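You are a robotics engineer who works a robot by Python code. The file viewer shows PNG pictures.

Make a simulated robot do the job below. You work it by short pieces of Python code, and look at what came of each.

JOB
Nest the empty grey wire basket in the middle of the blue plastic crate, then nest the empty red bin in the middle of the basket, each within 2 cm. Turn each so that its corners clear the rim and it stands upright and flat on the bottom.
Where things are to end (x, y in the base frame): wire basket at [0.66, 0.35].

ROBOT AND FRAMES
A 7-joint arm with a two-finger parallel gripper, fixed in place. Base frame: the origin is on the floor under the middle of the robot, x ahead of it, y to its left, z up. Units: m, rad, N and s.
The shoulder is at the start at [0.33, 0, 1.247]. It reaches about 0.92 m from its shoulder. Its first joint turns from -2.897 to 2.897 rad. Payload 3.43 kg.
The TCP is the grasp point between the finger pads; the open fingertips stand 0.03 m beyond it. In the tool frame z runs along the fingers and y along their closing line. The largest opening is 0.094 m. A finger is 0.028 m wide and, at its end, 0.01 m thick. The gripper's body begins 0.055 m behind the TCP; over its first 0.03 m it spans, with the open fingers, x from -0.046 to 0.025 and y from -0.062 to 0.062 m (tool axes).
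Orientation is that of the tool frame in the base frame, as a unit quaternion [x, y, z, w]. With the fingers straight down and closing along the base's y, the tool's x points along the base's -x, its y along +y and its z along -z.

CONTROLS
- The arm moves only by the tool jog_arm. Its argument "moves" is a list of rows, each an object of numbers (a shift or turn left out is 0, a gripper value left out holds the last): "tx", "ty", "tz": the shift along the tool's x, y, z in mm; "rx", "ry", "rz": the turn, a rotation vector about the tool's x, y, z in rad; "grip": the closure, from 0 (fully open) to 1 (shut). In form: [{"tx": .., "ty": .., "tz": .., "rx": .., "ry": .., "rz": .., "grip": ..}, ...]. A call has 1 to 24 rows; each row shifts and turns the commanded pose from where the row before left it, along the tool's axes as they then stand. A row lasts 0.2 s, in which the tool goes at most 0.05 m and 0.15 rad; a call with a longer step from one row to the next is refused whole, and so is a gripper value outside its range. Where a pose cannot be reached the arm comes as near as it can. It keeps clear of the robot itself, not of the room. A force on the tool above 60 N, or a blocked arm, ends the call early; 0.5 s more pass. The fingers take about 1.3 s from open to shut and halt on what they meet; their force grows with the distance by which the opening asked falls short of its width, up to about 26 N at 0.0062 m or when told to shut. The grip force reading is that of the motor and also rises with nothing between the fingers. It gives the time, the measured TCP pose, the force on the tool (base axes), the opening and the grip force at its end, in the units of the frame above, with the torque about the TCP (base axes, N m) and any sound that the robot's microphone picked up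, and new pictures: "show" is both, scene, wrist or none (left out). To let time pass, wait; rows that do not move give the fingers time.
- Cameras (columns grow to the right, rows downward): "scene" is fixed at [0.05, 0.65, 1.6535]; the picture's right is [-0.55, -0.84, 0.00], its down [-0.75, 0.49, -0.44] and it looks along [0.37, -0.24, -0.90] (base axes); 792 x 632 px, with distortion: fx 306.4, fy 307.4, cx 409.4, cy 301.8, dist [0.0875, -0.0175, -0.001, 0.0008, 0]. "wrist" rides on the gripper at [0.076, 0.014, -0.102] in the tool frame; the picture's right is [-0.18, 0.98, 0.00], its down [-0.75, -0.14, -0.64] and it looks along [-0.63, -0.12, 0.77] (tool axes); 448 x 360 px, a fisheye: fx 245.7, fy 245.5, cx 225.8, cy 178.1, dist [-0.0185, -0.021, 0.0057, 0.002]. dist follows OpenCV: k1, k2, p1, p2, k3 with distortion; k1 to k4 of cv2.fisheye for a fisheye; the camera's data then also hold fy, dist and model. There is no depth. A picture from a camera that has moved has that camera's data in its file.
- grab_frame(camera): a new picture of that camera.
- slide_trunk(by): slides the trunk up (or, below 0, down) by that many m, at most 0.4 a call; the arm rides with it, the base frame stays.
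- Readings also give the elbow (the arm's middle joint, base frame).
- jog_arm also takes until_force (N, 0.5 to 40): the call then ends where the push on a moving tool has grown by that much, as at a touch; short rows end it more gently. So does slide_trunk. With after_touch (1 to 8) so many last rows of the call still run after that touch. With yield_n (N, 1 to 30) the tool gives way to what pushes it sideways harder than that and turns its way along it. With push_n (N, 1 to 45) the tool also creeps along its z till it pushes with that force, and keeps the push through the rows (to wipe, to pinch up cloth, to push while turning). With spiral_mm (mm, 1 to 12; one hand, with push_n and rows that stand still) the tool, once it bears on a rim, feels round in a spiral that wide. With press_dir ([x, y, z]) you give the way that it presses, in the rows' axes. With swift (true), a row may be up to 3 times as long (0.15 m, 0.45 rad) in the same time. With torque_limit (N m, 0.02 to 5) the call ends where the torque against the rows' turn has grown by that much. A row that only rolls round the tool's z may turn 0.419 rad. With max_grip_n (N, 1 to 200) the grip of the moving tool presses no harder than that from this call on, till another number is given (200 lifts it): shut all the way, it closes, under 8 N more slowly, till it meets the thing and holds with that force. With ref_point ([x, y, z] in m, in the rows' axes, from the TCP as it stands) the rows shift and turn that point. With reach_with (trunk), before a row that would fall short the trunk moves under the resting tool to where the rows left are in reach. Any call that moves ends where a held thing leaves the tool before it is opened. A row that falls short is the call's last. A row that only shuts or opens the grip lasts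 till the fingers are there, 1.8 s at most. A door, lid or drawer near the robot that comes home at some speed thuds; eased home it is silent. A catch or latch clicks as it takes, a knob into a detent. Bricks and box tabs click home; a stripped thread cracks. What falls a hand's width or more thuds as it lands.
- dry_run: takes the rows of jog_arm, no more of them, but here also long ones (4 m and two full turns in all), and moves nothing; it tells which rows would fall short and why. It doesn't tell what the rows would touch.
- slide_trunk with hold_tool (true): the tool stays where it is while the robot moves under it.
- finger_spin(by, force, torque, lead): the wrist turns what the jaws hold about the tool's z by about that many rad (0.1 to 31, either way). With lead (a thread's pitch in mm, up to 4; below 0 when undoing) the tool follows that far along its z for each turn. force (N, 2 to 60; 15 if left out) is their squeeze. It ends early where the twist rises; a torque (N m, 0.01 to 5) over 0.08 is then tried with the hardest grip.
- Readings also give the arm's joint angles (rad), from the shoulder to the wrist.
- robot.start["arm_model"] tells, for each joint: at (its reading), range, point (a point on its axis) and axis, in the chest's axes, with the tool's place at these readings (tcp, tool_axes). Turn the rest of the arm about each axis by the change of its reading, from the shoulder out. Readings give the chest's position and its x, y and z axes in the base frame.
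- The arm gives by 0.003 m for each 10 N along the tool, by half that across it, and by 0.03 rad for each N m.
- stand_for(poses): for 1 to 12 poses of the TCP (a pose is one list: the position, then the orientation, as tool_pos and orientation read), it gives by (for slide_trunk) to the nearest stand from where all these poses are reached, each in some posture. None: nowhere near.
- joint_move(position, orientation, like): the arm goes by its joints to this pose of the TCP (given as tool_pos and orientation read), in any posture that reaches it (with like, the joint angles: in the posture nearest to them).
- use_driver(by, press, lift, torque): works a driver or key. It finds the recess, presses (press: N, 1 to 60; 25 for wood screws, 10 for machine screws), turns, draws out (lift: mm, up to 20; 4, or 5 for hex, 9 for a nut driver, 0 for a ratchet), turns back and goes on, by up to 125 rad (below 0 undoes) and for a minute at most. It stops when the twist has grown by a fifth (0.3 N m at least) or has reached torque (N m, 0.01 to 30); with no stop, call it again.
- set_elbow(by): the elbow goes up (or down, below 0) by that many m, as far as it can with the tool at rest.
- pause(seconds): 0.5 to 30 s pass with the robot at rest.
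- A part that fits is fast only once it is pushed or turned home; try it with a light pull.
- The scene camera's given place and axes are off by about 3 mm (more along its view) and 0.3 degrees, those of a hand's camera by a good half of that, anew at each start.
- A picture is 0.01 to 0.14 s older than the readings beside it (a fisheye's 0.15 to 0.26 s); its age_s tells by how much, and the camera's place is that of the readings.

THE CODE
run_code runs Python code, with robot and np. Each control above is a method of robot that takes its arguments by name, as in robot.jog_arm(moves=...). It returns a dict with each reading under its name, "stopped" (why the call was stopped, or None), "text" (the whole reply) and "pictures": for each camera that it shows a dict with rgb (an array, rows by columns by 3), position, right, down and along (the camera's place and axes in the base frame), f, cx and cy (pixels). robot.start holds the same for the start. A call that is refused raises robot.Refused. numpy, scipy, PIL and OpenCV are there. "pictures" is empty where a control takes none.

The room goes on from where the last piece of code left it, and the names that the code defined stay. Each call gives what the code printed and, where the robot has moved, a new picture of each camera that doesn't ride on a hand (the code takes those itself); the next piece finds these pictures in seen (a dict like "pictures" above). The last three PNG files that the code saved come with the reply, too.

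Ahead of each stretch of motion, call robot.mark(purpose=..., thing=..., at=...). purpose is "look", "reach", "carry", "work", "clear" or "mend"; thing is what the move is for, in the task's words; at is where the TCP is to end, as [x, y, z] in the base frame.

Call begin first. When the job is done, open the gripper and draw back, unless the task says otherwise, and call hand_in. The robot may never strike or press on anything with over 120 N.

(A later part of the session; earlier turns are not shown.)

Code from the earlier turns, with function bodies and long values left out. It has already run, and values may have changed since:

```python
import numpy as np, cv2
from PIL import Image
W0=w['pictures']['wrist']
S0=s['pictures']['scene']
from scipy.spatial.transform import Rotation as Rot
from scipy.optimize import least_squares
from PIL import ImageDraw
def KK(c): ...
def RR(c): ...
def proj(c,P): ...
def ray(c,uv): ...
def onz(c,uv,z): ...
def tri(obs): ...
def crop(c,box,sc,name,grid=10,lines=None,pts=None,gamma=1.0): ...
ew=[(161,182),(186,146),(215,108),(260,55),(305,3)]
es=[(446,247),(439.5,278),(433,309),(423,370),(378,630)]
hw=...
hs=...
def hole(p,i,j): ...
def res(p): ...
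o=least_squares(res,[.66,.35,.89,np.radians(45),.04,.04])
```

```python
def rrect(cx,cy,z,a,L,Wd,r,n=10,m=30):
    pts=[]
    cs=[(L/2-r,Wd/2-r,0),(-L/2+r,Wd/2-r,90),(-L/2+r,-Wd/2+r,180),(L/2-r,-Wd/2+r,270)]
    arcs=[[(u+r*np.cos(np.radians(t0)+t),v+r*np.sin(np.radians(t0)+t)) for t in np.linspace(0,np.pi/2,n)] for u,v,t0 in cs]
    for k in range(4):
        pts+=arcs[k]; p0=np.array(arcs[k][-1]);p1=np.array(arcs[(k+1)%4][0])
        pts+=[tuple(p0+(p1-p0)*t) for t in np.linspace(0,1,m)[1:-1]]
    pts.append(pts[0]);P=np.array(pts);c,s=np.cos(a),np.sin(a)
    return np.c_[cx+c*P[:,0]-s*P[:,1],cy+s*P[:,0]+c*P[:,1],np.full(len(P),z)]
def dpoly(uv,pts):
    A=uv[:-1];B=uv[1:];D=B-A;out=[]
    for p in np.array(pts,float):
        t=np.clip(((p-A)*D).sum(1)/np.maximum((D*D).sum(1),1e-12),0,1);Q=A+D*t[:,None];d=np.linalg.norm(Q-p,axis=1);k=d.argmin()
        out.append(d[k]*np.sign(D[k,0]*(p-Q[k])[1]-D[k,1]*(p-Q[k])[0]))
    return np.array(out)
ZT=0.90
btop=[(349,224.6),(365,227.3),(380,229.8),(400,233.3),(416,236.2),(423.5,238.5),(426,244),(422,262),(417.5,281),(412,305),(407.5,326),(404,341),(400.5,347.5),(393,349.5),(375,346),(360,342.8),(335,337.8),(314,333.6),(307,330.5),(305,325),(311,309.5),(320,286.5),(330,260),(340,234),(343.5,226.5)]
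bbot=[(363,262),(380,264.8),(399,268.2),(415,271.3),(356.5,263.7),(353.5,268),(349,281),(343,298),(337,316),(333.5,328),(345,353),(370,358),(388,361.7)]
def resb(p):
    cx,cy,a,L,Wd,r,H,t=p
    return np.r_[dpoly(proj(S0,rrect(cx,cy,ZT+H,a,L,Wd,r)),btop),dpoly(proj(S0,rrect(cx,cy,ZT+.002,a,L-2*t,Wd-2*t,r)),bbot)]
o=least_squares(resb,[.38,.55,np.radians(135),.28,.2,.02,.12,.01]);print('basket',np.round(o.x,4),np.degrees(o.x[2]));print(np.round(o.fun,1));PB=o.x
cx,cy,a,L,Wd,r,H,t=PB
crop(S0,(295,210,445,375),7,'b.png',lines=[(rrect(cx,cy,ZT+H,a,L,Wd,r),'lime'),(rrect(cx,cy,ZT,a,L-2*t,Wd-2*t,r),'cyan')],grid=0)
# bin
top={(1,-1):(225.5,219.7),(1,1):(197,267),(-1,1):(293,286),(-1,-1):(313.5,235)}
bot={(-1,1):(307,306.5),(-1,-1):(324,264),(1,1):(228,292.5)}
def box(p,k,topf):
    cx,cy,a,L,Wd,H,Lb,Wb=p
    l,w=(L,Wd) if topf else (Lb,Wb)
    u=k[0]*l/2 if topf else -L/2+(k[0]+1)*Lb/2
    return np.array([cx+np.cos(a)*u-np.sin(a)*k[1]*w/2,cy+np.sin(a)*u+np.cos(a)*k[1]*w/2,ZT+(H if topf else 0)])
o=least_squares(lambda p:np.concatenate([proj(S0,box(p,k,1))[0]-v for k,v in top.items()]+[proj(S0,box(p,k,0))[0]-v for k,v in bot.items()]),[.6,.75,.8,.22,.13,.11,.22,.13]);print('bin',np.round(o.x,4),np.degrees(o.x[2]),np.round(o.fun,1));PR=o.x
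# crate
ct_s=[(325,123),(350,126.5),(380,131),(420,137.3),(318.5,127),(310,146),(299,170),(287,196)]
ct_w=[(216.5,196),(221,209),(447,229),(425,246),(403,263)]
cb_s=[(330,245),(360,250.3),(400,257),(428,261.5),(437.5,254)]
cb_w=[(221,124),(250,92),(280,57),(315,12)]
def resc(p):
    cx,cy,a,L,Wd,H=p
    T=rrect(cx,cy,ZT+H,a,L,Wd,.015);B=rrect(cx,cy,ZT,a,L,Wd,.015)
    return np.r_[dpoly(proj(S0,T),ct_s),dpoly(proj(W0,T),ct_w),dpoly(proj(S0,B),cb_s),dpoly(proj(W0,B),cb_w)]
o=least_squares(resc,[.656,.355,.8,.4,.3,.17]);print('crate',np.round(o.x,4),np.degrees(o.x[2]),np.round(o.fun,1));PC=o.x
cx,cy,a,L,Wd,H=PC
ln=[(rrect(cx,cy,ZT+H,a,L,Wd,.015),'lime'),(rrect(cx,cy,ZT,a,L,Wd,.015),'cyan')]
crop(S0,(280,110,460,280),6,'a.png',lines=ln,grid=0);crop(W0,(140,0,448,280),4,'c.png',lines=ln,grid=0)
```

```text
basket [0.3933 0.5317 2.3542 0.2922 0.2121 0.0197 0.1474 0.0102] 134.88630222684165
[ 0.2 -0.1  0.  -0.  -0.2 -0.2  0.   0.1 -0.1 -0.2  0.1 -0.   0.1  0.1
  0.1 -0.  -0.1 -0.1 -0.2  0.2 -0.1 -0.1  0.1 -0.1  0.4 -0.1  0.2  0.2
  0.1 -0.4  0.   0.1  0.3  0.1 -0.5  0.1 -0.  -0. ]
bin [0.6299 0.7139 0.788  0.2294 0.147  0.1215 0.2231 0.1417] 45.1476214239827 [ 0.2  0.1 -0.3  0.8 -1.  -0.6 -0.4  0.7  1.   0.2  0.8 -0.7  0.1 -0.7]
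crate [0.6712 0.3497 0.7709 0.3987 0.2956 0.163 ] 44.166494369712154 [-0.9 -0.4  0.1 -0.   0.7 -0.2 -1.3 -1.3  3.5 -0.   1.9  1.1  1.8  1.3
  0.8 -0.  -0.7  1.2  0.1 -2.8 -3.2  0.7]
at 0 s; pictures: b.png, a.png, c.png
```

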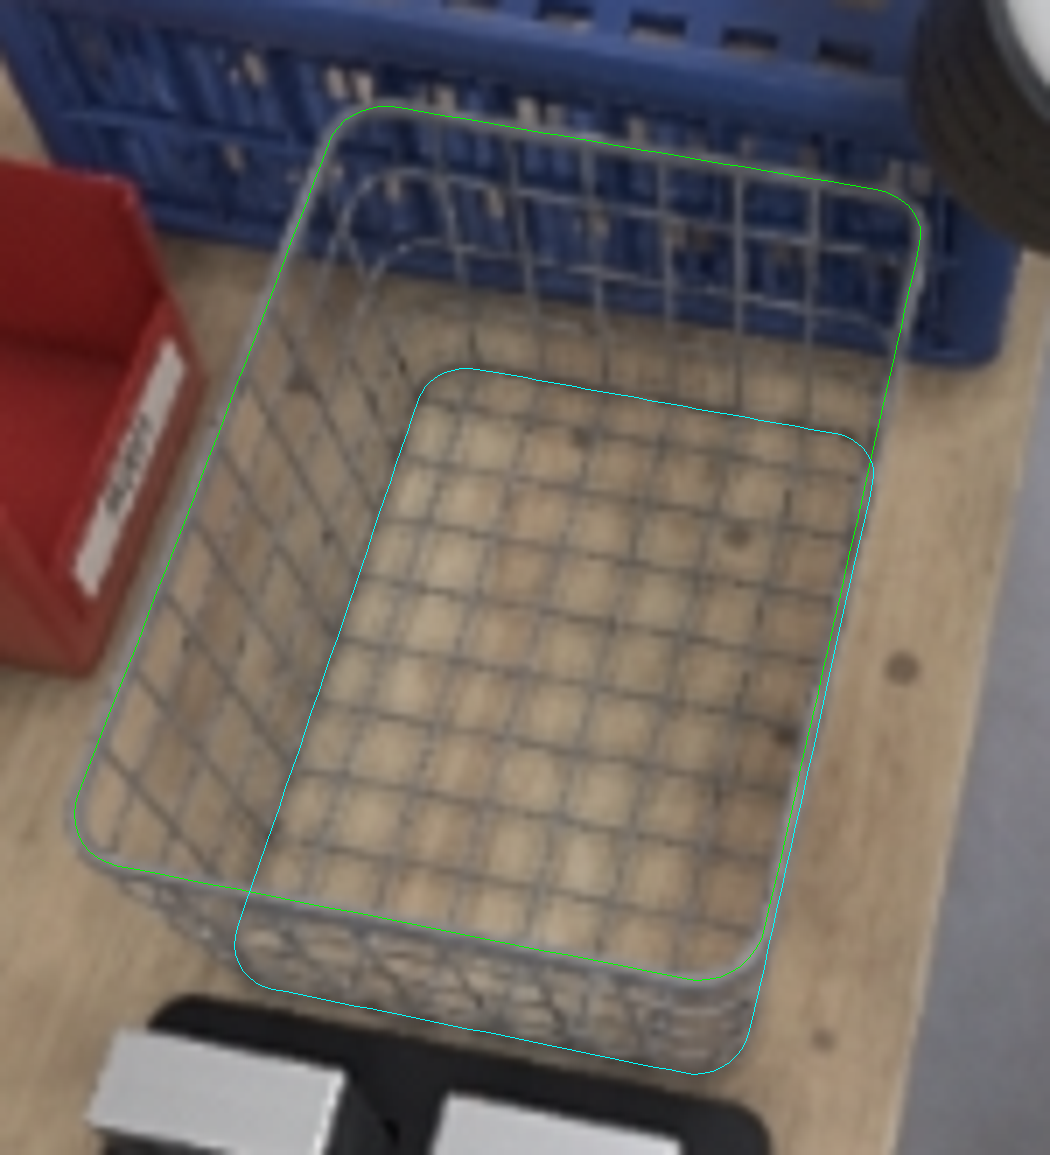

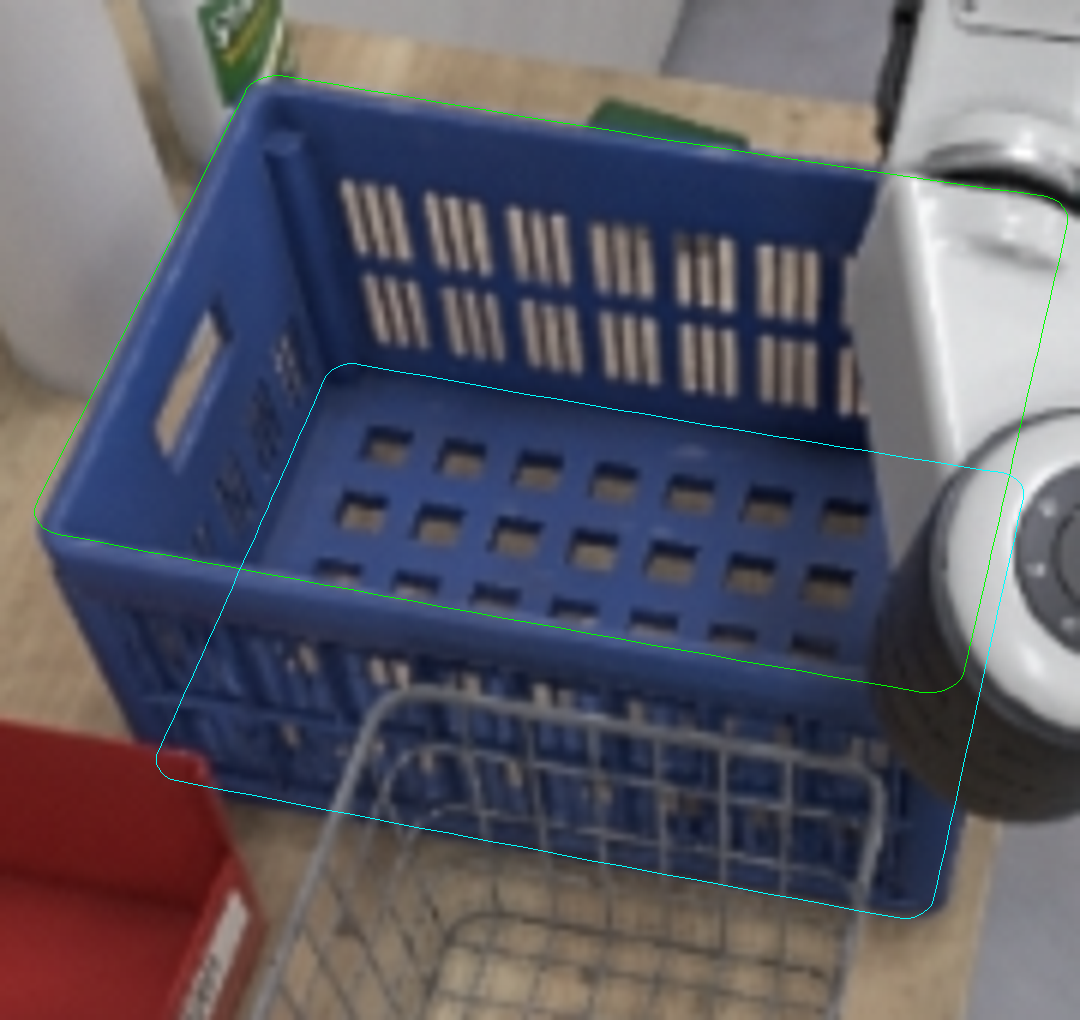

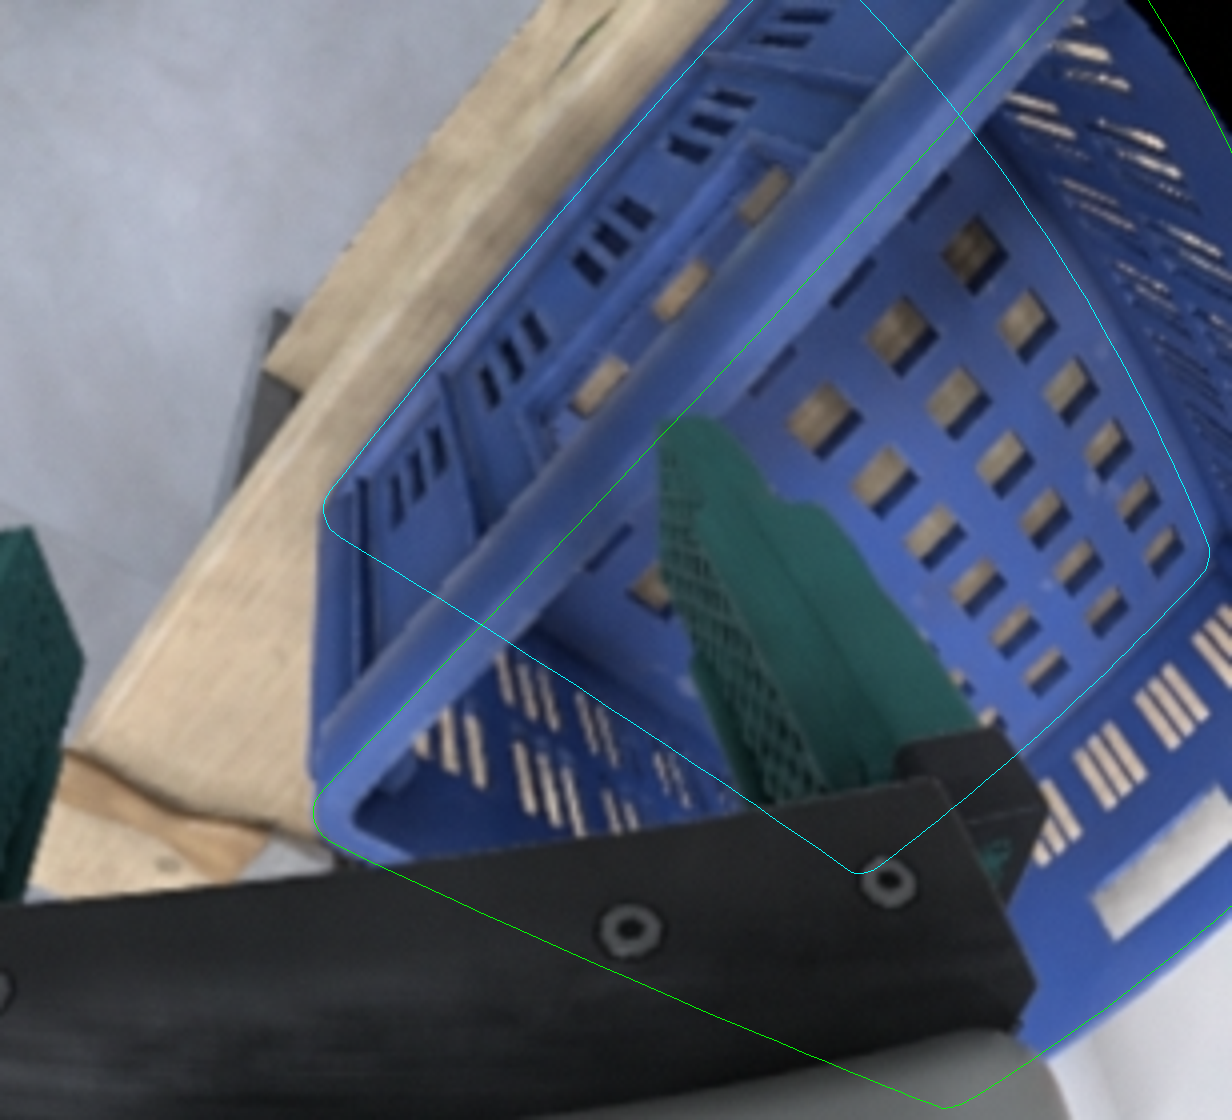

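```python
crop(S0,(400,0,792,260),3,'a.png',grid=0,gamma=0.7)
def Rtool(psi,pitch=0,roll=0):
    # psi: heading of tool -x; pitch>0: fingers point forward along psi; roll about tool x
    R0=np.array([[-1,0,0],[0,1,0],[0,0,-1.]]).T
    return Rot.from_euler('z',psi,degrees=True).as_matrix()@R0@Rot.from_euler('y',-pitch,degrees=True).as_matrix()@Rot.from_euler('x',roll,degrees=True).as_matrix()
print(np.round(Rtool(45,20),2))
def pose(p,R): return list(map(float,p))+list(map(float,Rot.from_matrix(R).as_quat()))
for nm,p,R in [('bnear',(0.318,0.457,1.025),Rtool(135)),('bnear-45',(0.318,0.457,1.025),Rtool(-45)),('bfar',(0.468,0.607,1.025),Rtool(-45)),('bin0',(0.682,0.662,1.005),Rtool(45)),('bin10',(0.682,0.662,1.005),Rtool(45,10)),('bin15',(0.682,0.662,1.005),Rtool(45,15)),('bin20',(0.682,0.662,1.005),Rtool(45,20)),('bin25',(0.682,0.662,1.005),Rtool(45,25))]:
    r=robot.stand_for(poses=[pose(p,R)]);print(nm,r)
cur=robot.start
def row_between(p0,R0,p1,R1):
    t=R0.T@(np.array(p1)-np.array(p0))*1000; rv=Rot.from_matrix(R0.T@R1).as_rotvec()
    return dict(tx=float(t[0]),ty=float(t[1]),tz=float(t[2]),rx=float(rv[0]),ry=float(rv[1]),rz=float(rv[2]))
p0=np.array(cur['tool_pos']);R0=Rot.from_quat(cur['orientation']).as_matrix()
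r=robot.dry_run(moves=[row_between(p0,R0,(0.318,0.457,1.13),Rtool(135))]);print(r)
r=robot.dry_run(moves=[row_between(p0,R0,(0.318,0.457,1.13),Rtool(-45))]);print(r)
```

```text
[[-0.66 -0.71  0.24]
 [-0.66  0.71  0.24]
 [-0.34  0.   -0.94]]
bnear {'stopped': None, 'text': 'by: 0.0', 'by': 0.0, 'pictures': {}}
bnear-45 {'stopped': None, 'text': 'by: 0.0', 'by': 0.0, 'pictures': {}}
bfar {'stopped': None, 'text': 'by: 0.0', 'by': 0.0, 'pictures': {}}
bin0 {'stopped': None, 'text': 'by: None', 'by': None, 'pictures': {}}
bin10 {'stopped': None, 'text': 'by: None', 'by': None, 'pictures': {}}
bin15 {'stopped': None, 'text': 'by: None', 'by': None, 'pictures': {}}
bin20 {'stopped': None, 'text': 'by: None', 'by': None, 'pictures': {}}
bin25 {'stopped': None, 'text': 'by: 0.0', 'by': 0.0, 'pictures': {}}
{'stopped': None, 'text': "would fall short: row 1 (row 1: the arm would meet the robot's body; short by 0.381 m and 2.339 rad; another posture of the arm reaches the last pose; with reach_with the robot looks for a place from which the rows are in reach)", 'would fall short': "row 1 (row 1: the arm would meet the robot's body; short by 0.381 m and 2.339 rad; another posture of the arm reaches the last pose; with reach_with the robot looks for a place from which the rows are in reach)", 'pictures': {}}
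{'stopped': None, 'text': "would fall short: row 1 (row 1: the arm would meet the robot's body; short by 0.382 m and 0.785 rad; another posture of the arm reaches the last pose; with reach_with the robot looks for a place from which the rows are in reach)", 'would fall short': "row 1 (row 1: the arm would meet the robot's body; short by 0.382 m and 0.785 rad; another posture of the arm reaches the last pose; with reach_with the robot looks for a place from which the rows are in reach)", 'pictures': {}}
at 0 s; pictures: scene, a.png
```

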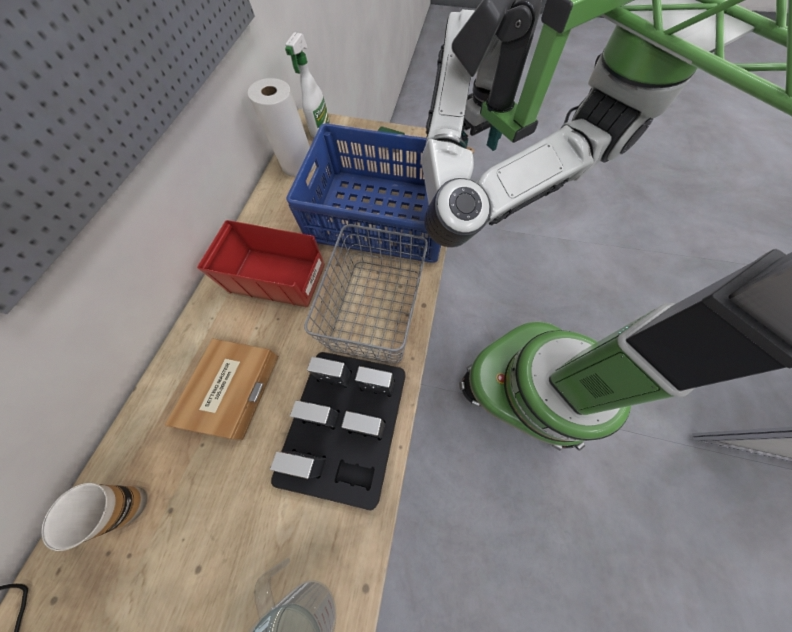

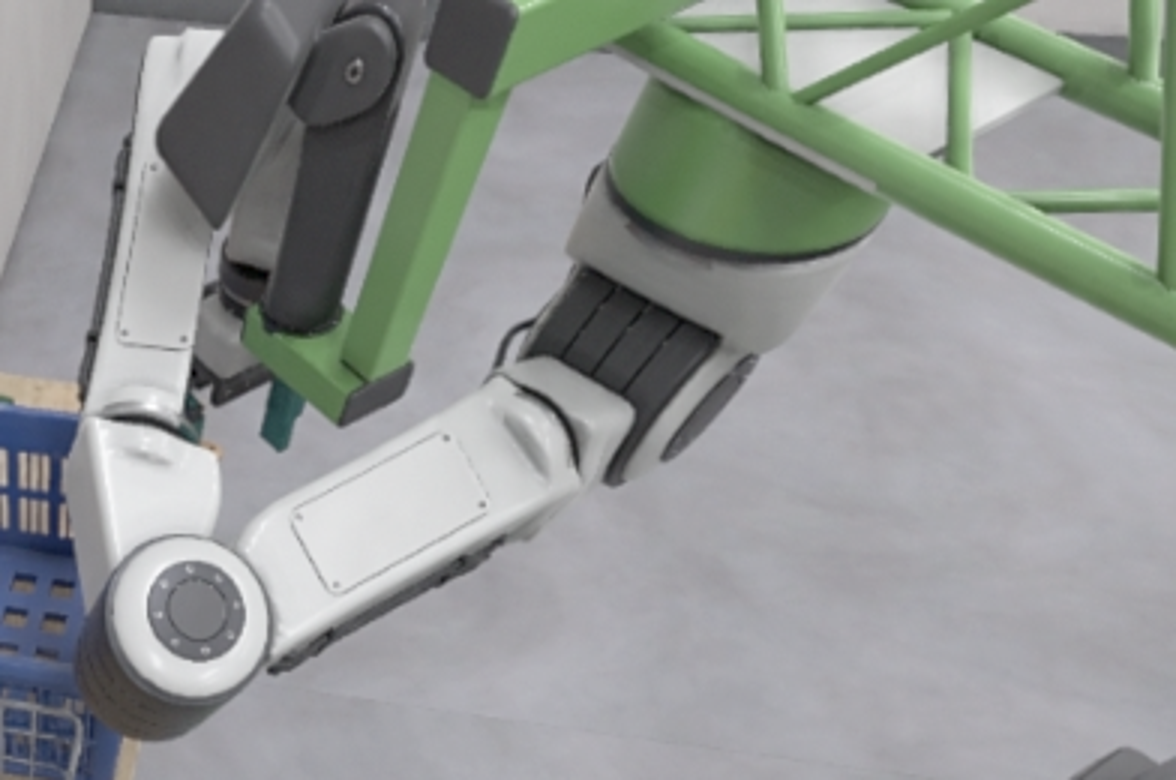

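```python
AM=robot.start['arm_model']
def fk(q,chest=np.array([0.3309,-0.0002,1.2461])):
    R=np.eye(3);t=np.zeros(3);pts=[]
    for i in range(7):
        p=np.array(AM['point'][i]);a=np.array(AM['axis'][i]);a=a/np.linalg.norm(a)
        pts.append(R@p+t+chest)
        Ri=Rot.from_rotvec(a*(q[i]-AM['at'][i])).as_matrix()
        t=R@(p-Ri@p)+t;R=R@Ri
    return R@np.array(AM['tcp'])+t+chest,R@np.array(AM['tool_axes']).T,np.array(pts)
print(np.round(fk(AM['at'])[2],3))
def rows_of(poses,p0,R0):
    rows=[]
    for P in poses:
        r=row_between(p0,R0,P[0],P[1]);
        if len(P)>2 and P[2] is not None: r['grip']=float(P[2])
        rows.append(r);p0,R0=np.array(P[0]),P[1]
    return rows
def dry(poses,p=None,R=None):
    r=robot.dry_run(moves=rows_of(poses,p0 if p is None else p,R0 if R is None else R));return r['text']
print(dry([((0.56,0.35,1.16),Rtool(0))]))
print('A far',dry([((0.56,0.35,1.16),Rtool(-15)),((0.468,0.607,1.12),Rtool(-45)),((0.468,0.607,1.02),Rtool(-45)),((0.468,0.607,1.23),Rtool(-45)),((0.581,0.43,1.23),Rtool(45)),((0.581,0.43,1.035),Rtool(45))]))
print('A near',dry([((0.52,0.35,1.16),Rtool(-15)),((0.318,0.457,1.12),Rtool(-45)),((0.318,0.457,1.02),Rtool(-45)),((0.318,0.457,1.23),Rtool(-45)),((0.55,0.4,1.23),Rtool(0)),((0.731,0.28,1.23),Rtool(45)),((0.731,0.28,1.035),Rtool(45))]))
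print('B near',dry([((0.52,0.35,1.16),Rtool(60)),((0.318,0.457,1.12),Rtool(135)),((0.318,0.457,1.02),Rtool(135)),((0.318,0.457,1.23),Rtool(135)),((0.581,0.43,1.23),Rtool(45)),((0.581,0.43,1.035),Rtool(45))]))
print('B far',dry([((0.56,0.35,1.16),Rtool(60)),((0.468,0.607,1.12),Rtool(135)),((0.468,0.607,1.02),Rtool(135)),((0.468,0.607,1.23),Rtool(135)),((0.731,0.28,1.23),Rtool(45)),((0.731,0.28,1.035),Rtool(45))]))
for z in (1.3,1.35,1.4,1.45,1.5): print(z,np.round(onz(S0,(515,138),z),3),np.round(onz(S0,(557,15),z+.1),3))
```

```text
[[ 0.331 -0.     1.346]
 [ 0.331 -0.     1.246]
 [ 0.318  0.11   1.238]
 [ 0.323  0.372  1.232]
 [ 0.419  0.332  1.273]
 [ 0.529  0.138  1.342]
 [ 0.529  0.138  1.272]]
would fall short: row 1 (row 1: the arm would meet the robot's body; short by 0.214 m and 0.0 rad; another posture of the arm reaches the last pose; with reach_with the robot looks for a place from which the rows are in reach)
A far would fall short: row 1, 2, 3, 4, 5, 6 (row 1: the arm would meet the robot's body; short by 0.214 m and 0.262 rad; another posture of the arm reaches the last pose; with reach_with the robot looks for a place from which the rows are in reach)
A near would fall short: row 1, 2, 3, 4, 5, 6, 7 (row 1: the arm would meet the robot's body; short by 0.212 m and 0.262 rad; another posture of the arm reaches the last pose; with reach_with the robot looks for a place from which the rows are in reach)
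B near would fall short: row 1, 2, 3, 4, 5, 6 (row 1: the arm would meet the robot's body; short by 0.212 m and 1.03 rad; another posture of the arm reaches the last pose; with reach_with the robot looks for a place from which the rows are in reach)
B far would fall short: row 1, 2, 3, 4, 5, 6 (row 1: the arm would meet the robot's body; short by 0.214 m and 1.03 rad; another posture of the arm reaches the last pose; with reach_with the robot looks for a place from which the rows are in reach)
1.3 [0.353 0.239 1.3  ] [0.435 0.13  1.4  ]
1.35 [0.31  0.298 1.35 ] [0.359 0.233 1.45 ]
1.4 [0.268 0.356 1.4  ] [0.283 0.335 1.5  ]
1.45 [0.225 0.414 1.45 ] [0.207 0.438 1.55 ]
1.5 [0.182 0.472 1.5  ] [0.131 0.54  1.6  ]
at 0 s; pictures: scene
```

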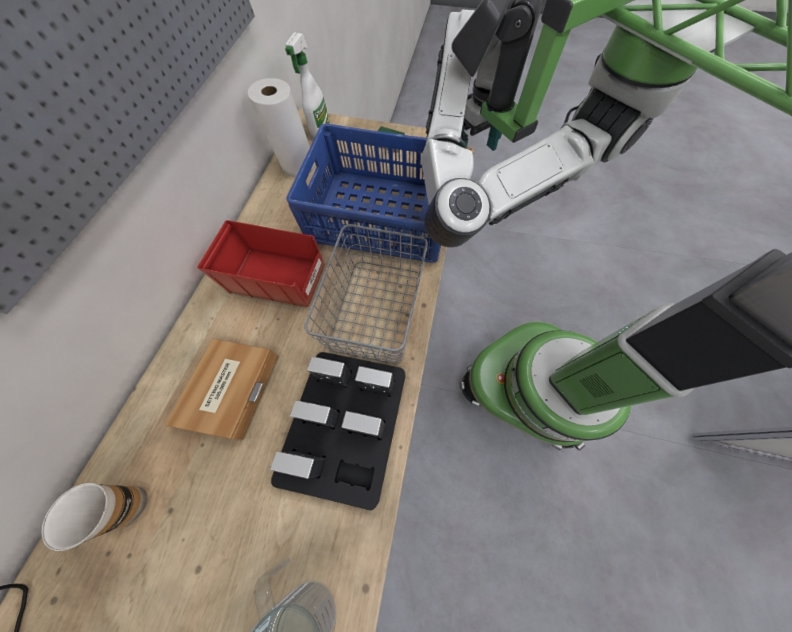

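```python
from scipy.spatial.transform import Slerp
def interp(p0,R0,p1,R1,n):
    S=Slerp([0,1],Rot.from_matrix([R0,R1]))
    return [(np.array(p0)+(np.array(p1)-np.array(p0))*t,S(t).as_matrix()) for t in np.linspace(0,1,n+1)[1:]]
for tgt in [(0.56,0.35,1.16),(0.56,0.35,1.1377),(0.7,0.3,1.1377),(0.75,0.138,1.1377),(0.5283,0.1383,1.25),(0.5283,0.1383,1.05)]:
    print(tgt,dry(interp(p0,R0,tgt,Rtool(0),12)))
print(dry(interp(p0,R0,p0,Rtool(90),12)))
print(dry(interp(p0,R0,p0,Rtool(-90),12)))
```

```text
(0.56, 0.35, 1.16) would fall short: row 1, 2, 3, 4, 5, 6, 7, 8, 9, 10, 11, 12 (row 1: the arm would meet the robot's body; short by 0.017 m and 0.0 rad; another posture of the arm reaches the last pose; with reach_with the robot looks for a place from which the rows are in reach)
(0.56, 0.35, 1.1377) would fall short: row 1, 2, 3, 4, 5, 6, 7, 8, 9, 10, 11, 12 (row 1: the arm would meet the robot's body; short by 0.017 m and 0.0 rad; another posture of the arm reaches the last pose; with reach_with the robot looks for a place from which the rows are in reach)
(0.7, 0.3, 1.1377) would fall short: row 12 (row 12: the arm would meet the robot's body; short by 0.007 m and 0.0 rad; another posture of the arm reaches the last pose; with reach_with the robot looks for a place from which the rows are in reach)
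(0.75, 0.138, 1.1377) every row is in reach
(0.5283, 0.1383, 1.25) would fall short: row 1, 2, 3, 4, 5, 6, 7, 8, 9, 10, 11, 12 (row 1: the arm would meet the robot's body; short by 0.01 m and 0.0 rad; the last pose is in reach with the trunk moved by 0.15 m; with reach_with the robot looks for a place from which the rows are in reach)
(0.5283, 0.1383, 1.05) every row is in reach
every row is in reach
every row is in reach
at 0 s; pictures: scene
```

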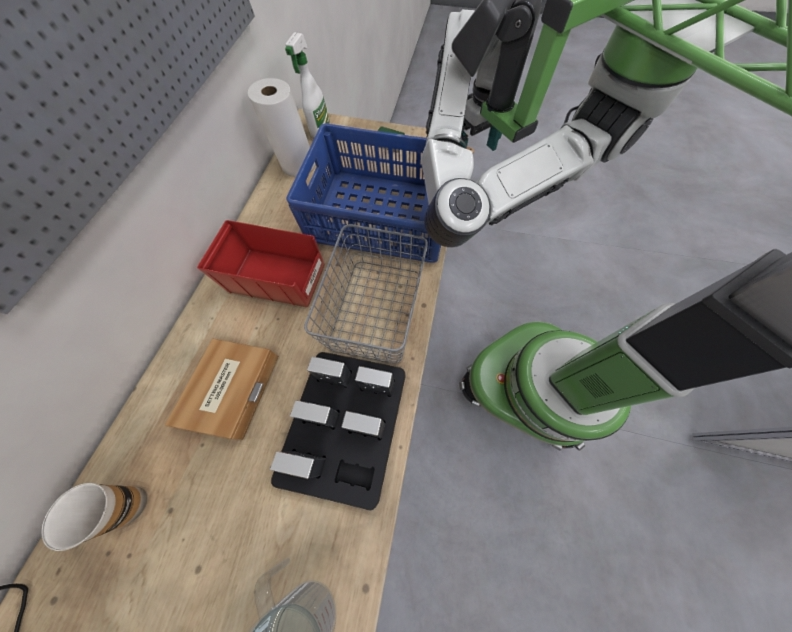

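```python
def dry_off(wps,off,sub=3):
    P=[];p,R=p0,R0
    for q,Q in wps:
        q=np.array(q)-[0,0,off];P+=interp(p,R,q,Q,sub);p,R=q,Q
    return dry(P)
for off in (0.10,0.13,0.16):
    print('== off',off)
    print('B near',dry_off([((0.56,0.3,1.17),Rtool(45)),((0.318,0.457,1.11),Rtool(135)),((0.318,0.457,1.02),Rtool(135)),((0.318,0.457,1.225),Rtool(135)),((0.581,0.43,1.225),Rtool(45)),((0.581,0.43,1.035),Rtool(45))],off))
    print('A far',dry_off([((0.56,0.3,1.17),Rtool(-15)),((0.468,0.607,1.11),Rtool(-45)),((0.468,0.607,1.02),Rtool(-45)),((0.468,0.607,1.225),Rtool(-45)),((0.581,0.43,1.225),Rtool(45)),((0.581,0.43,1.035),Rtool(45))],off))
    print('B far',dry_off([((0.56,0.3,1.17),Rtool(45)),((0.468,0.607,1.11),Rtool(135)),((0.468,0.607,1.02),Rtool(135)),((0.468,0.607,1.225),Rtool(135)),((0.731,0.28,1.225),Rtool(45)),((0.731,0.28,1.035),Rtool(45))],off))
# finger profile in tool frame
def wrist_tool():
    c=dict(W0);c['position']=R0.T@(W0['position']-p0)
    for k in('right','down','along'):c[k]=R0.T@W0[k]
    return c
WT=wrist_tool();print(WT['position'])
def onx(c,uv,x):
    d=ray(c,uv); return c['position']+d*(x-c['position'][0])/d[0]
for uv in [(304.5,105),(317,104.5),(334,124.5),(344,126),(364,152),(383,181),(364,186),(390,182),(400,200),(373,194),(398,246),(147,131.5),(137,133),(123,157),(112,163),(84,221),(70,239)]:
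    print(uv,np.round(onx(WT,uv,0.014),4),np.round(onx(WT,uv,0.02),4))
```

```text
== off 0.1
B near would fall short: row 1, 2, 3, 4, 5, 6, 7, 8, 9, 10, 11, 12, 13, 14, 15, 16, 17, 18 (row 1: the arm would meet the robot's body; short by 0.057 m and 0.244 rad; another posture of the arm reaches the last pose; with reach_with the robot looks for a place from which the rows are in reach)
A far would fall short: row 1, 2, 3, 4, 5, 6, 7, 8, 9, 10, 11, 12, 13, 14, 15, 16, 17, 18 (row 1: the arm would meet the robot's body; short by 0.057 m and 0.087 rad; another posture of the arm reaches the last pose; with reach_with the robot looks for a place from which the rows are in reach)
B far would fall short: row 1, 2, 3, 4, 5, 6, 7, 8, 9, 10, 11, 12, 13, 14, 15 (row 1: the arm would meet the robot's body; short by 0.057 m and 0.244 rad; another posture of the arm reaches the last pose; with reach_with the robot looks for a place from which the rows are in reach)
== off 0.13
B near would fall short: row 1, 2, 3, 4, 5, 6, 7, 8, 9, 10, 11, 12, 13, 14, 15, 16, 17, 18 (row 1: the arm would meet the robot's body; short by 0.061 m and 0.244 rad; another posture of the arm reaches the last pose; with reach_with the robot looks for a place from which the rows are in reach)
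A far would fall short: row 1, 2, 3, 4, 5, 6, 7, 8, 9, 10, 11, 12, 13, 14, 15, 16, 17, 18 (row 1: the arm would meet the robot's body; short by 0.061 m and 0.087 rad; another posture of the arm reaches the last pose; with reach_with the robot looks for a place from which the rows are in reach)
B far would fall short: row 1, 2, 3, 4, 5, 6, 7, 8, 9, 10, 11, 12, 13, 14, 15 (row 1: the arm would meet the robot's body; short by 0.061 m and 0.244 rad; another posture of the arm reaches the last pose; with reach_with the robot looks for a place from which the rows are in reach)
== off 0.16
B near would fall short: row 1, 2, 3, 4, 5, 6, 7, 8, 9, 10, 11, 12, 13, 14, 15, 16, 17, 18 (row 1: the arm would meet the robot's body; short by 0.067 m and 0.244 rad; another posture of the arm reaches the last pose; with reach_with the robot looks for a place from which the rows are in reach)
A far would fall short: row 1, 2, 3, 4, 5, 6, 7, 8, 9, 10, 11, 12, 13, 14, 15, 16, 17, 18 (row 1: the arm would meet the robot's body; short by 0.065 m and 0.087 rad; another posture of the arm reaches the last pose; with reach_with the robot looks for a place from which the rows are in reach)
B far would fall short: row 1, 2, 3, 4, 5, 6, 7, 8, 9, 10, 11, 12, 13, 14, 15 (row 1: the arm would meet the robot's body; short by 0.067 m and 0.244 rad; another posture of the arm reaches the last pose; with reach_with the robot looks for a place from which the rows are in reach)
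[ 0.07527185  0.01404894 -0.10082815]
(304.5, 105) [0.014  0.05   0.0302] [0.02   0.0465 0.0174]
(317, 104.5) [0.014  0.0576 0.0291] [0.02   0.0534 0.0163]
(334, 124.5) [0.014  0.0584 0.0034] [ 0.02    0.0541 -0.0068]
(344, 126) [0.014  0.0631 0.0008] [ 0.02    0.0583 -0.0091]
(364, 152) [ 0.014   0.0632 -0.0225] [ 0.02    0.0584 -0.0301]
(383, 181) [ 0.014   0.0629 -0.0416] [ 0.02    0.0581 -0.0474]
(364, 186) [ 0.014   0.0538 -0.0423] [ 0.02    0.0499 -0.0481]
(390, 182) [ 0.014   0.0657 -0.0428] [ 0.02    0.0606 -0.0485]
(400, 200) [ 0.014   0.0651 -0.0524] [ 0.02    0.0601 -0.0572]
(373, 194) [ 0.014   0.0555 -0.047 ] [ 0.02    0.0515 -0.0523]
(398, 246) [ 0.014   0.0551 -0.0699] [ 0.02    0.051  -0.0729]
(147, 131.5) [ 0.014  -0.0475  0.0304] [ 0.02   -0.0415  0.0176]
(137, 133) [ 0.014  -0.0552  0.0317] [ 0.02   -0.0484  0.0187]
(123, 157) [ 0.014  -0.0556  0.005 ] [ 0.02   -0.0488 -0.0054]
(112, 163) [ 0.014  -0.0616  0.001 ] [ 0.02   -0.0542 -0.0089]
(84, 221) [ 0.014  -0.0604 -0.0415] [ 0.02   -0.0531 -0.0473]
(70, 239) [ 0.014  -0.0644 -0.0515] [ 0.02   -0.0567 -0.0563]
at 0 s; pictures: scene
```

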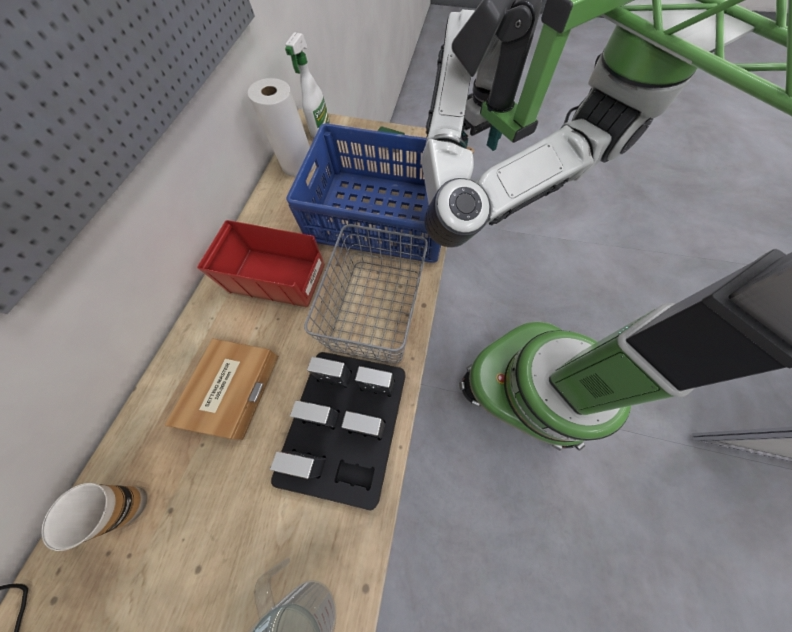

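```python
import re
def first_fail(P):
    t=dry(P)
    if 'every row' in t: return 'ok'
    m=re.search(r'\(row (\d+): ([^;]*);',t);k=int(m.group(1))
    return f"row {k} at {np.round(P[k-1][0],3)} {m.group(2)} | fails: {t.split('(')[0][18:]}"
for z in (1.10,1.06,1.02,0.98,0.94):
    a=(0.5283,0.1383,z)
    for tgt in [(0.56,0.45,z),(0.318,0.457,z)]:
        print(z,tgt,first_fail(interp(p0,R0,a,Rtool(0),2)+interp(a,Rtool(0),tgt,Rtool(0),16)))
for z in (1.1377,1.10,1.06):
    a=(0.75,0.2,z);b=(0.68,0.42,z)
    print('out',z,first_fail(interp(p0,R0,a,Rtool(0),4)+interp(a,Rtool(0),b,Rtool(0),8)+interp(b,Rtool(0),(0.468,0.607,z),Rtool(0),8)))
```

```text
1.1 (0.56, 0.45, 1.1) ok
1.1 (0.318, 0.457, 1.1) row 4 at [0.502 0.178 1.1  ] the arm would meet the robot's body | fails: row 4, 5, 6, 7, 8, 9, 10, 11, 12, 13, 14, 15, 16, 17, 18 
1.06 (0.56, 0.45, 1.06) ok
1.06 (0.318, 0.457, 1.06) row 4 at [0.502 0.178 1.06 ] the arm would meet the robot's body | fails: row 4, 5, 6, 7, 8, 9, 10, 11, 12, 13, 14, 15, 16, 17, 18 
1.02 (0.56, 0.45, 1.02) ok
1.02 (0.318, 0.457, 1.02) ok
0.98 (0.56, 0.45, 0.98) ok
0.98 (0.318, 0.457, 0.98) ok
0.94 (0.56, 0.45, 0.94) ok
0.94 (0.318, 0.457, 0.94) ok
out 1.1377 row 4 at [0.75  0.2   1.138] the arm would meet the robot's body | fails: row 4, 5, 6, 7, 8, 9, 10, 11, 12, 13, 14, 15, 16, 17, 18, 19, 20 
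out 1.1 ok
out 1.06 ok
at 0 s; pictures: scene
```

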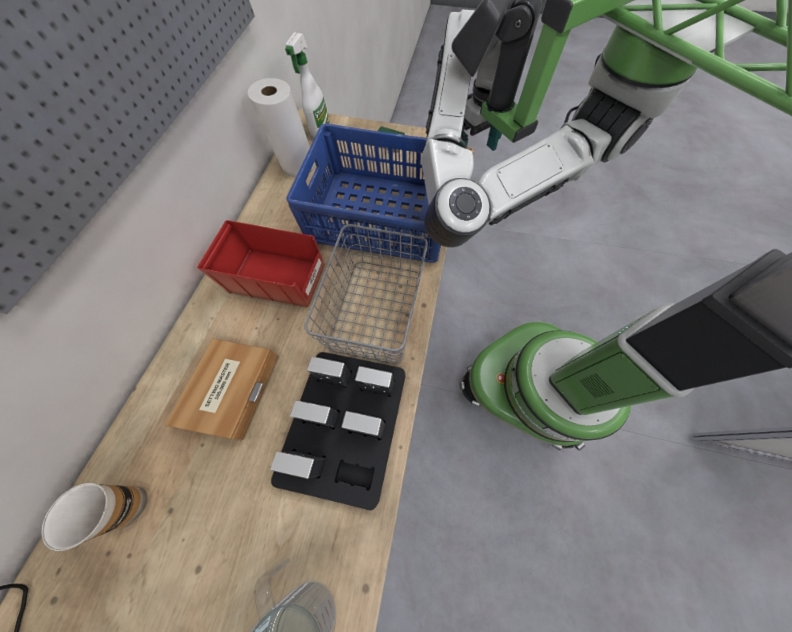

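```python
def ff_off(wps,off,subs=None):
    P=[];p,R=p0,R0
    for i,(q,Q) in enumerate(wps):
        q=np.array(q)-[0,0,off];P+=interp(p,R,q,Q,subs[i] if subs else 3);p,R=q,Q
    return first_fail(P)
for off in (0.12,0.14,0.16):
    print('== off',off)
    f=((0.55,0.17,1.07+off),Rtool(10))
    print('B near',ff_off([f,((0.52,0.33,1.17),Rtool(60)),((0.318,0.457,1.11),Rtool(135)),((0.318,0.457,1.02),Rtool(135)),((0.318,0.457,1.225),Rtool(135)),((0.581,0.43,1.225),Rtool(45)),((0.581,0.43,1.035),Rtool(45))],off))
    f=((0.55,0.17,1.07+off),Rtool(-5))
    print('A far',ff_off([f,((0.55,0.33,1.17),Rtool(-15)),((0.468,0.607,1.11),Rtool(-45)),((0.468,0.607,1.02),Rtool(-45)),((0.468,0.607,1.225),Rtool(-45)),((0.581,0.43,1.225),Rtool(45)),((0.581,0.43,1.035),Rtool(45))],off))
    f=((0.55,0.17,1.07+off),Rtool(10))
    print('B far',ff_off([f,((0.55,0.33,1.17),Rtool(45)),((0.468,0.607,1.11),Rtool(135)),((0.468,0.607,1.02),Rtool(135)),((0.468,0.607,1.225),Rtool(135)),((0.731,0.28,1.225),Rtool(45)),((0.731,0.28,1.035),Rtool(45))],off))
```

```text
== off 0.12
B near ok
A far ok
B far ok
== off 0.14
B near ok
A far ok
B far ok
== off 0.16
B near ok
A far ok
B far ok
at 0 s; pictures: scene
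```

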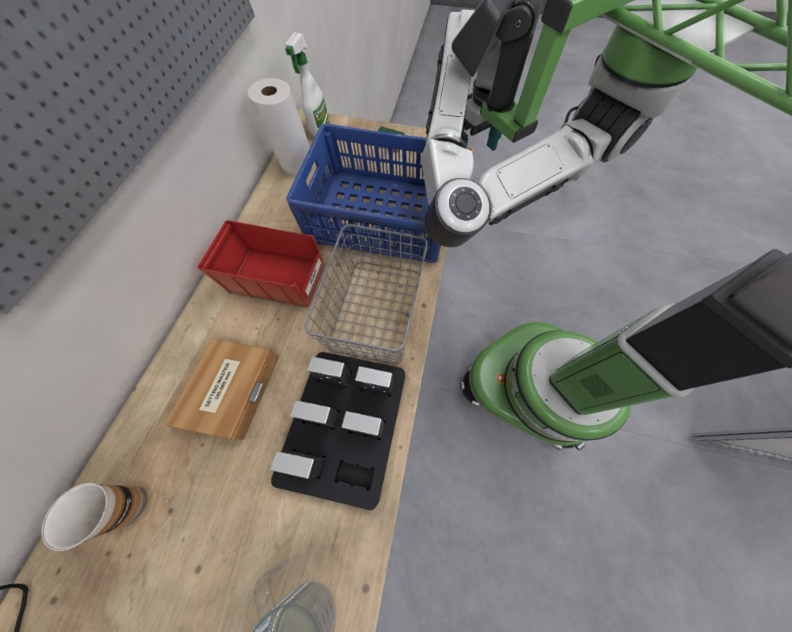

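```python
robot.mark(purpose='reach',thing='wire basket',at=[0.318,0.457,1.027])
r=robot.slide_trunk(by=0.12);print(r['text'])
W1=robot.grab_frame(camera='wrist')['pictures']['wrist'];S1=robot.grab_frame(camera='scene')['pictures']['scene']
last=r
crop(W1,(0,0,448,360),3,'a.png',grid=20)
crop(S1,(280,110,480,290),6,'b.png')
```

```text
t: 1.0
tool_pos: [0.5284, 0.1382, 1.152]
orientation: [-0.001, 1.0, -0.001, 0.0]
ft_force: [-0.1, -0.7, 0.2]
moment: [0.01, -0.01, -0.02]
finger_gap: 0.094
grip_force: 0.0
joint angles: [-1.684, 1.497, 1.175, 2.416, -1.826, -1.887, -0.757]
elbow: [0.3236, 0.3712, 1.2482]
trunk travel left (down, up): [-0.452, 0.158]
chest position: [0.3307, -0.0003, 1.2594]
chest axes: [[1.0, 0.0, 0.0], [0.0, 1.0, -0.0001], [0.0, 0.0001, 1.0]]
stops so far: 1
stopped: the arm was blocked (arm near the robot's body); the commanded pose is now the measured one
at 1 s; pictures: scene, a.png, b.png
```

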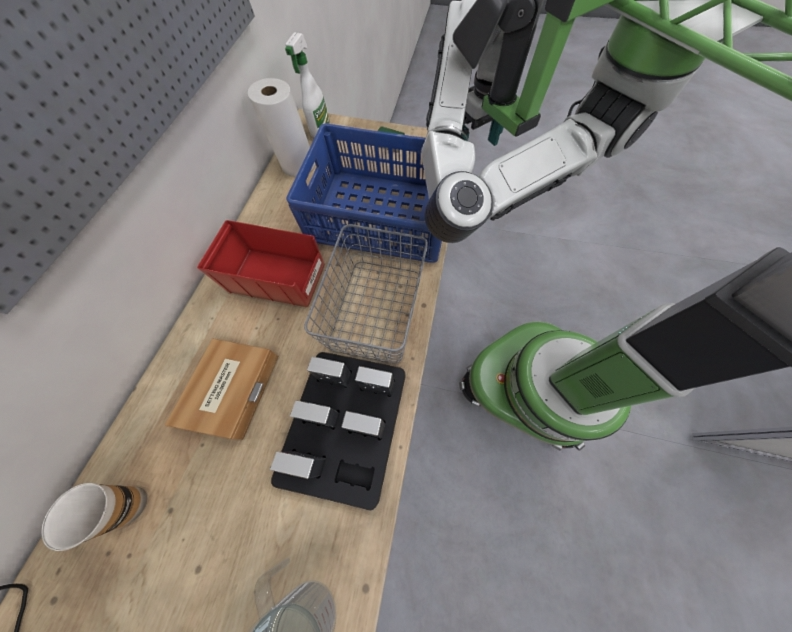

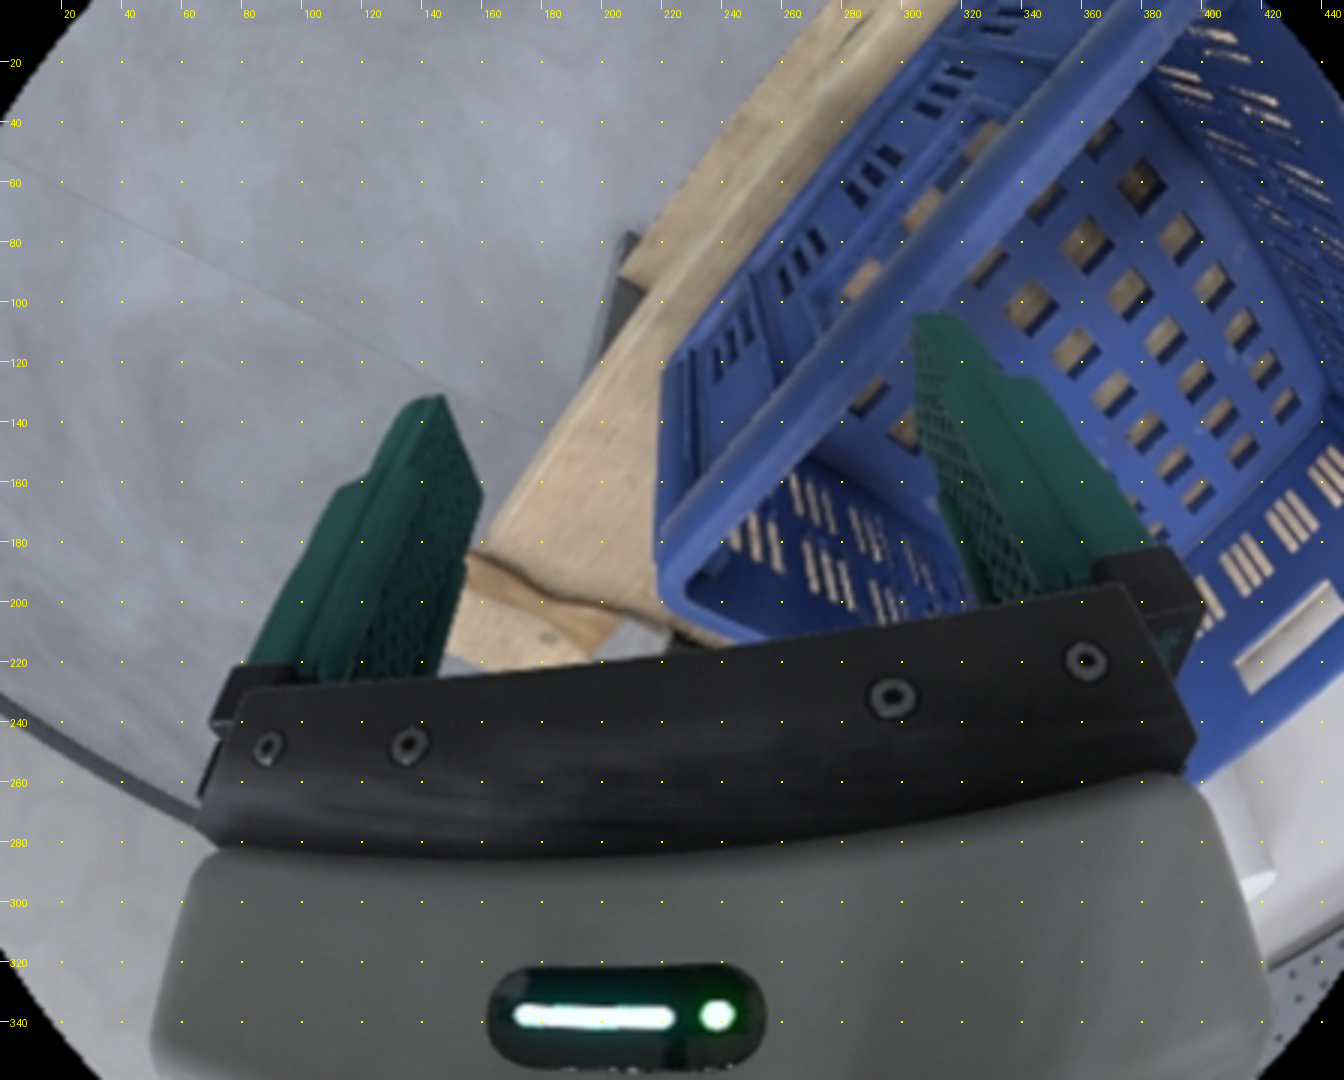

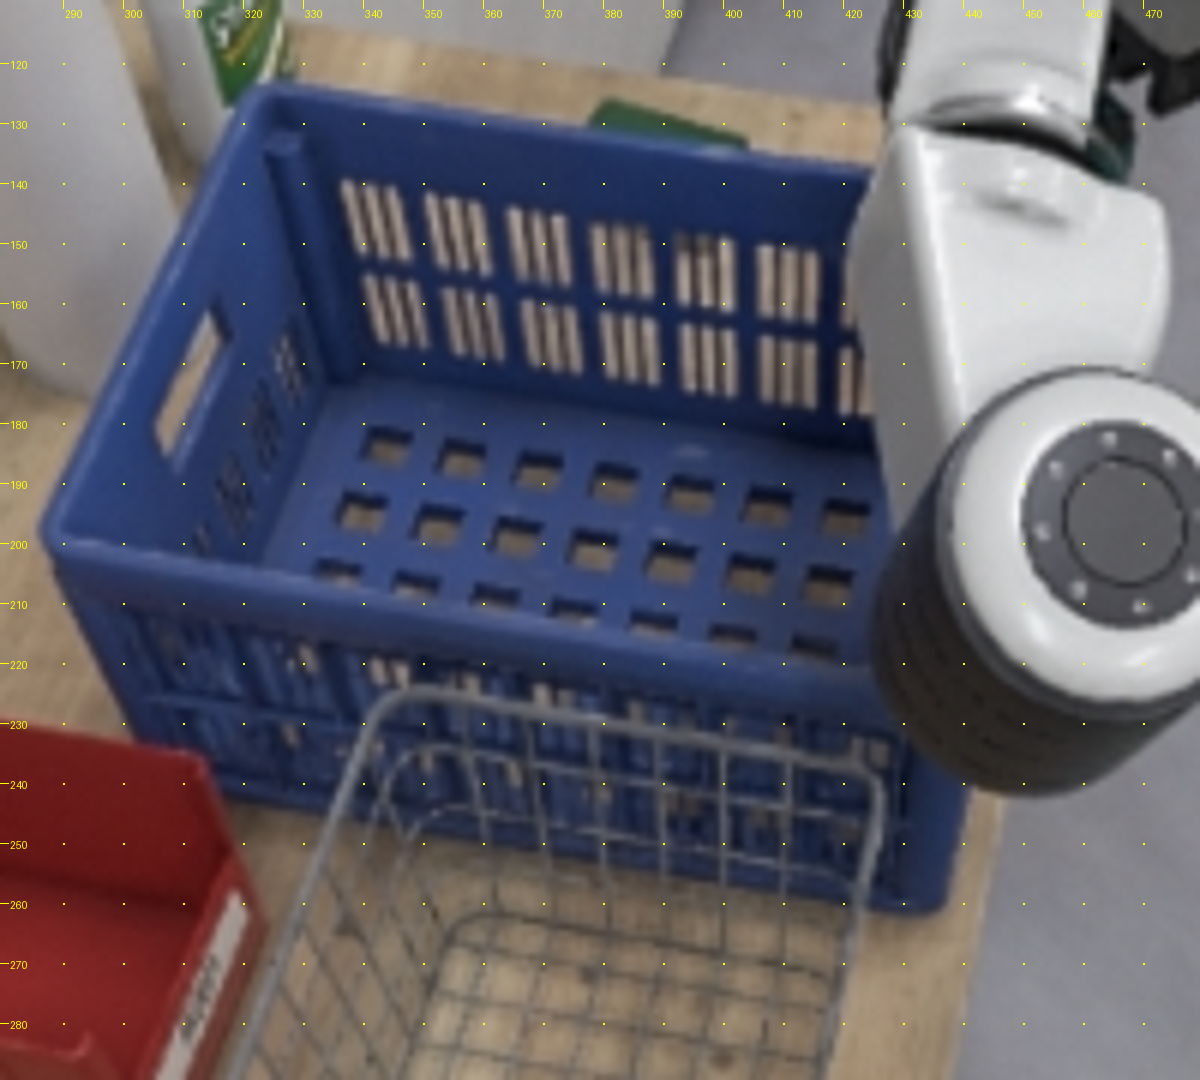

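```python
r=robot.slide_trunk(by=0.11,hold_tool=True);print(r['text']);last=r
```

```text
t: 3.3
tool_pos: [0.5274, 0.1394, 1.1505]
orientation: [-0.001, 1.0, -0.001, 0.0]
ft_force: [-0.1, -0.1, 0.9]
moment: [0.02, -0.01, 0.02]
finger_gap: 0.094
grip_force: 0.0
joint angles: [-1.768, 1.314, 1.477, 2.468, -1.48, -1.829, -0.677]
elbow: [0.2991, 0.3592, 1.2769]
trunk travel left (down, up): [-0.562, 0.048]
chest position: [0.331, 0.0006, 1.3658]
chest axes: [[1.0, 0.0, -0.0001], [0.0, 1.0, -0.0001], [0.0001, 0.0001, 1.0]]
stops so far: 1
at 3 s; pictures: scene
```

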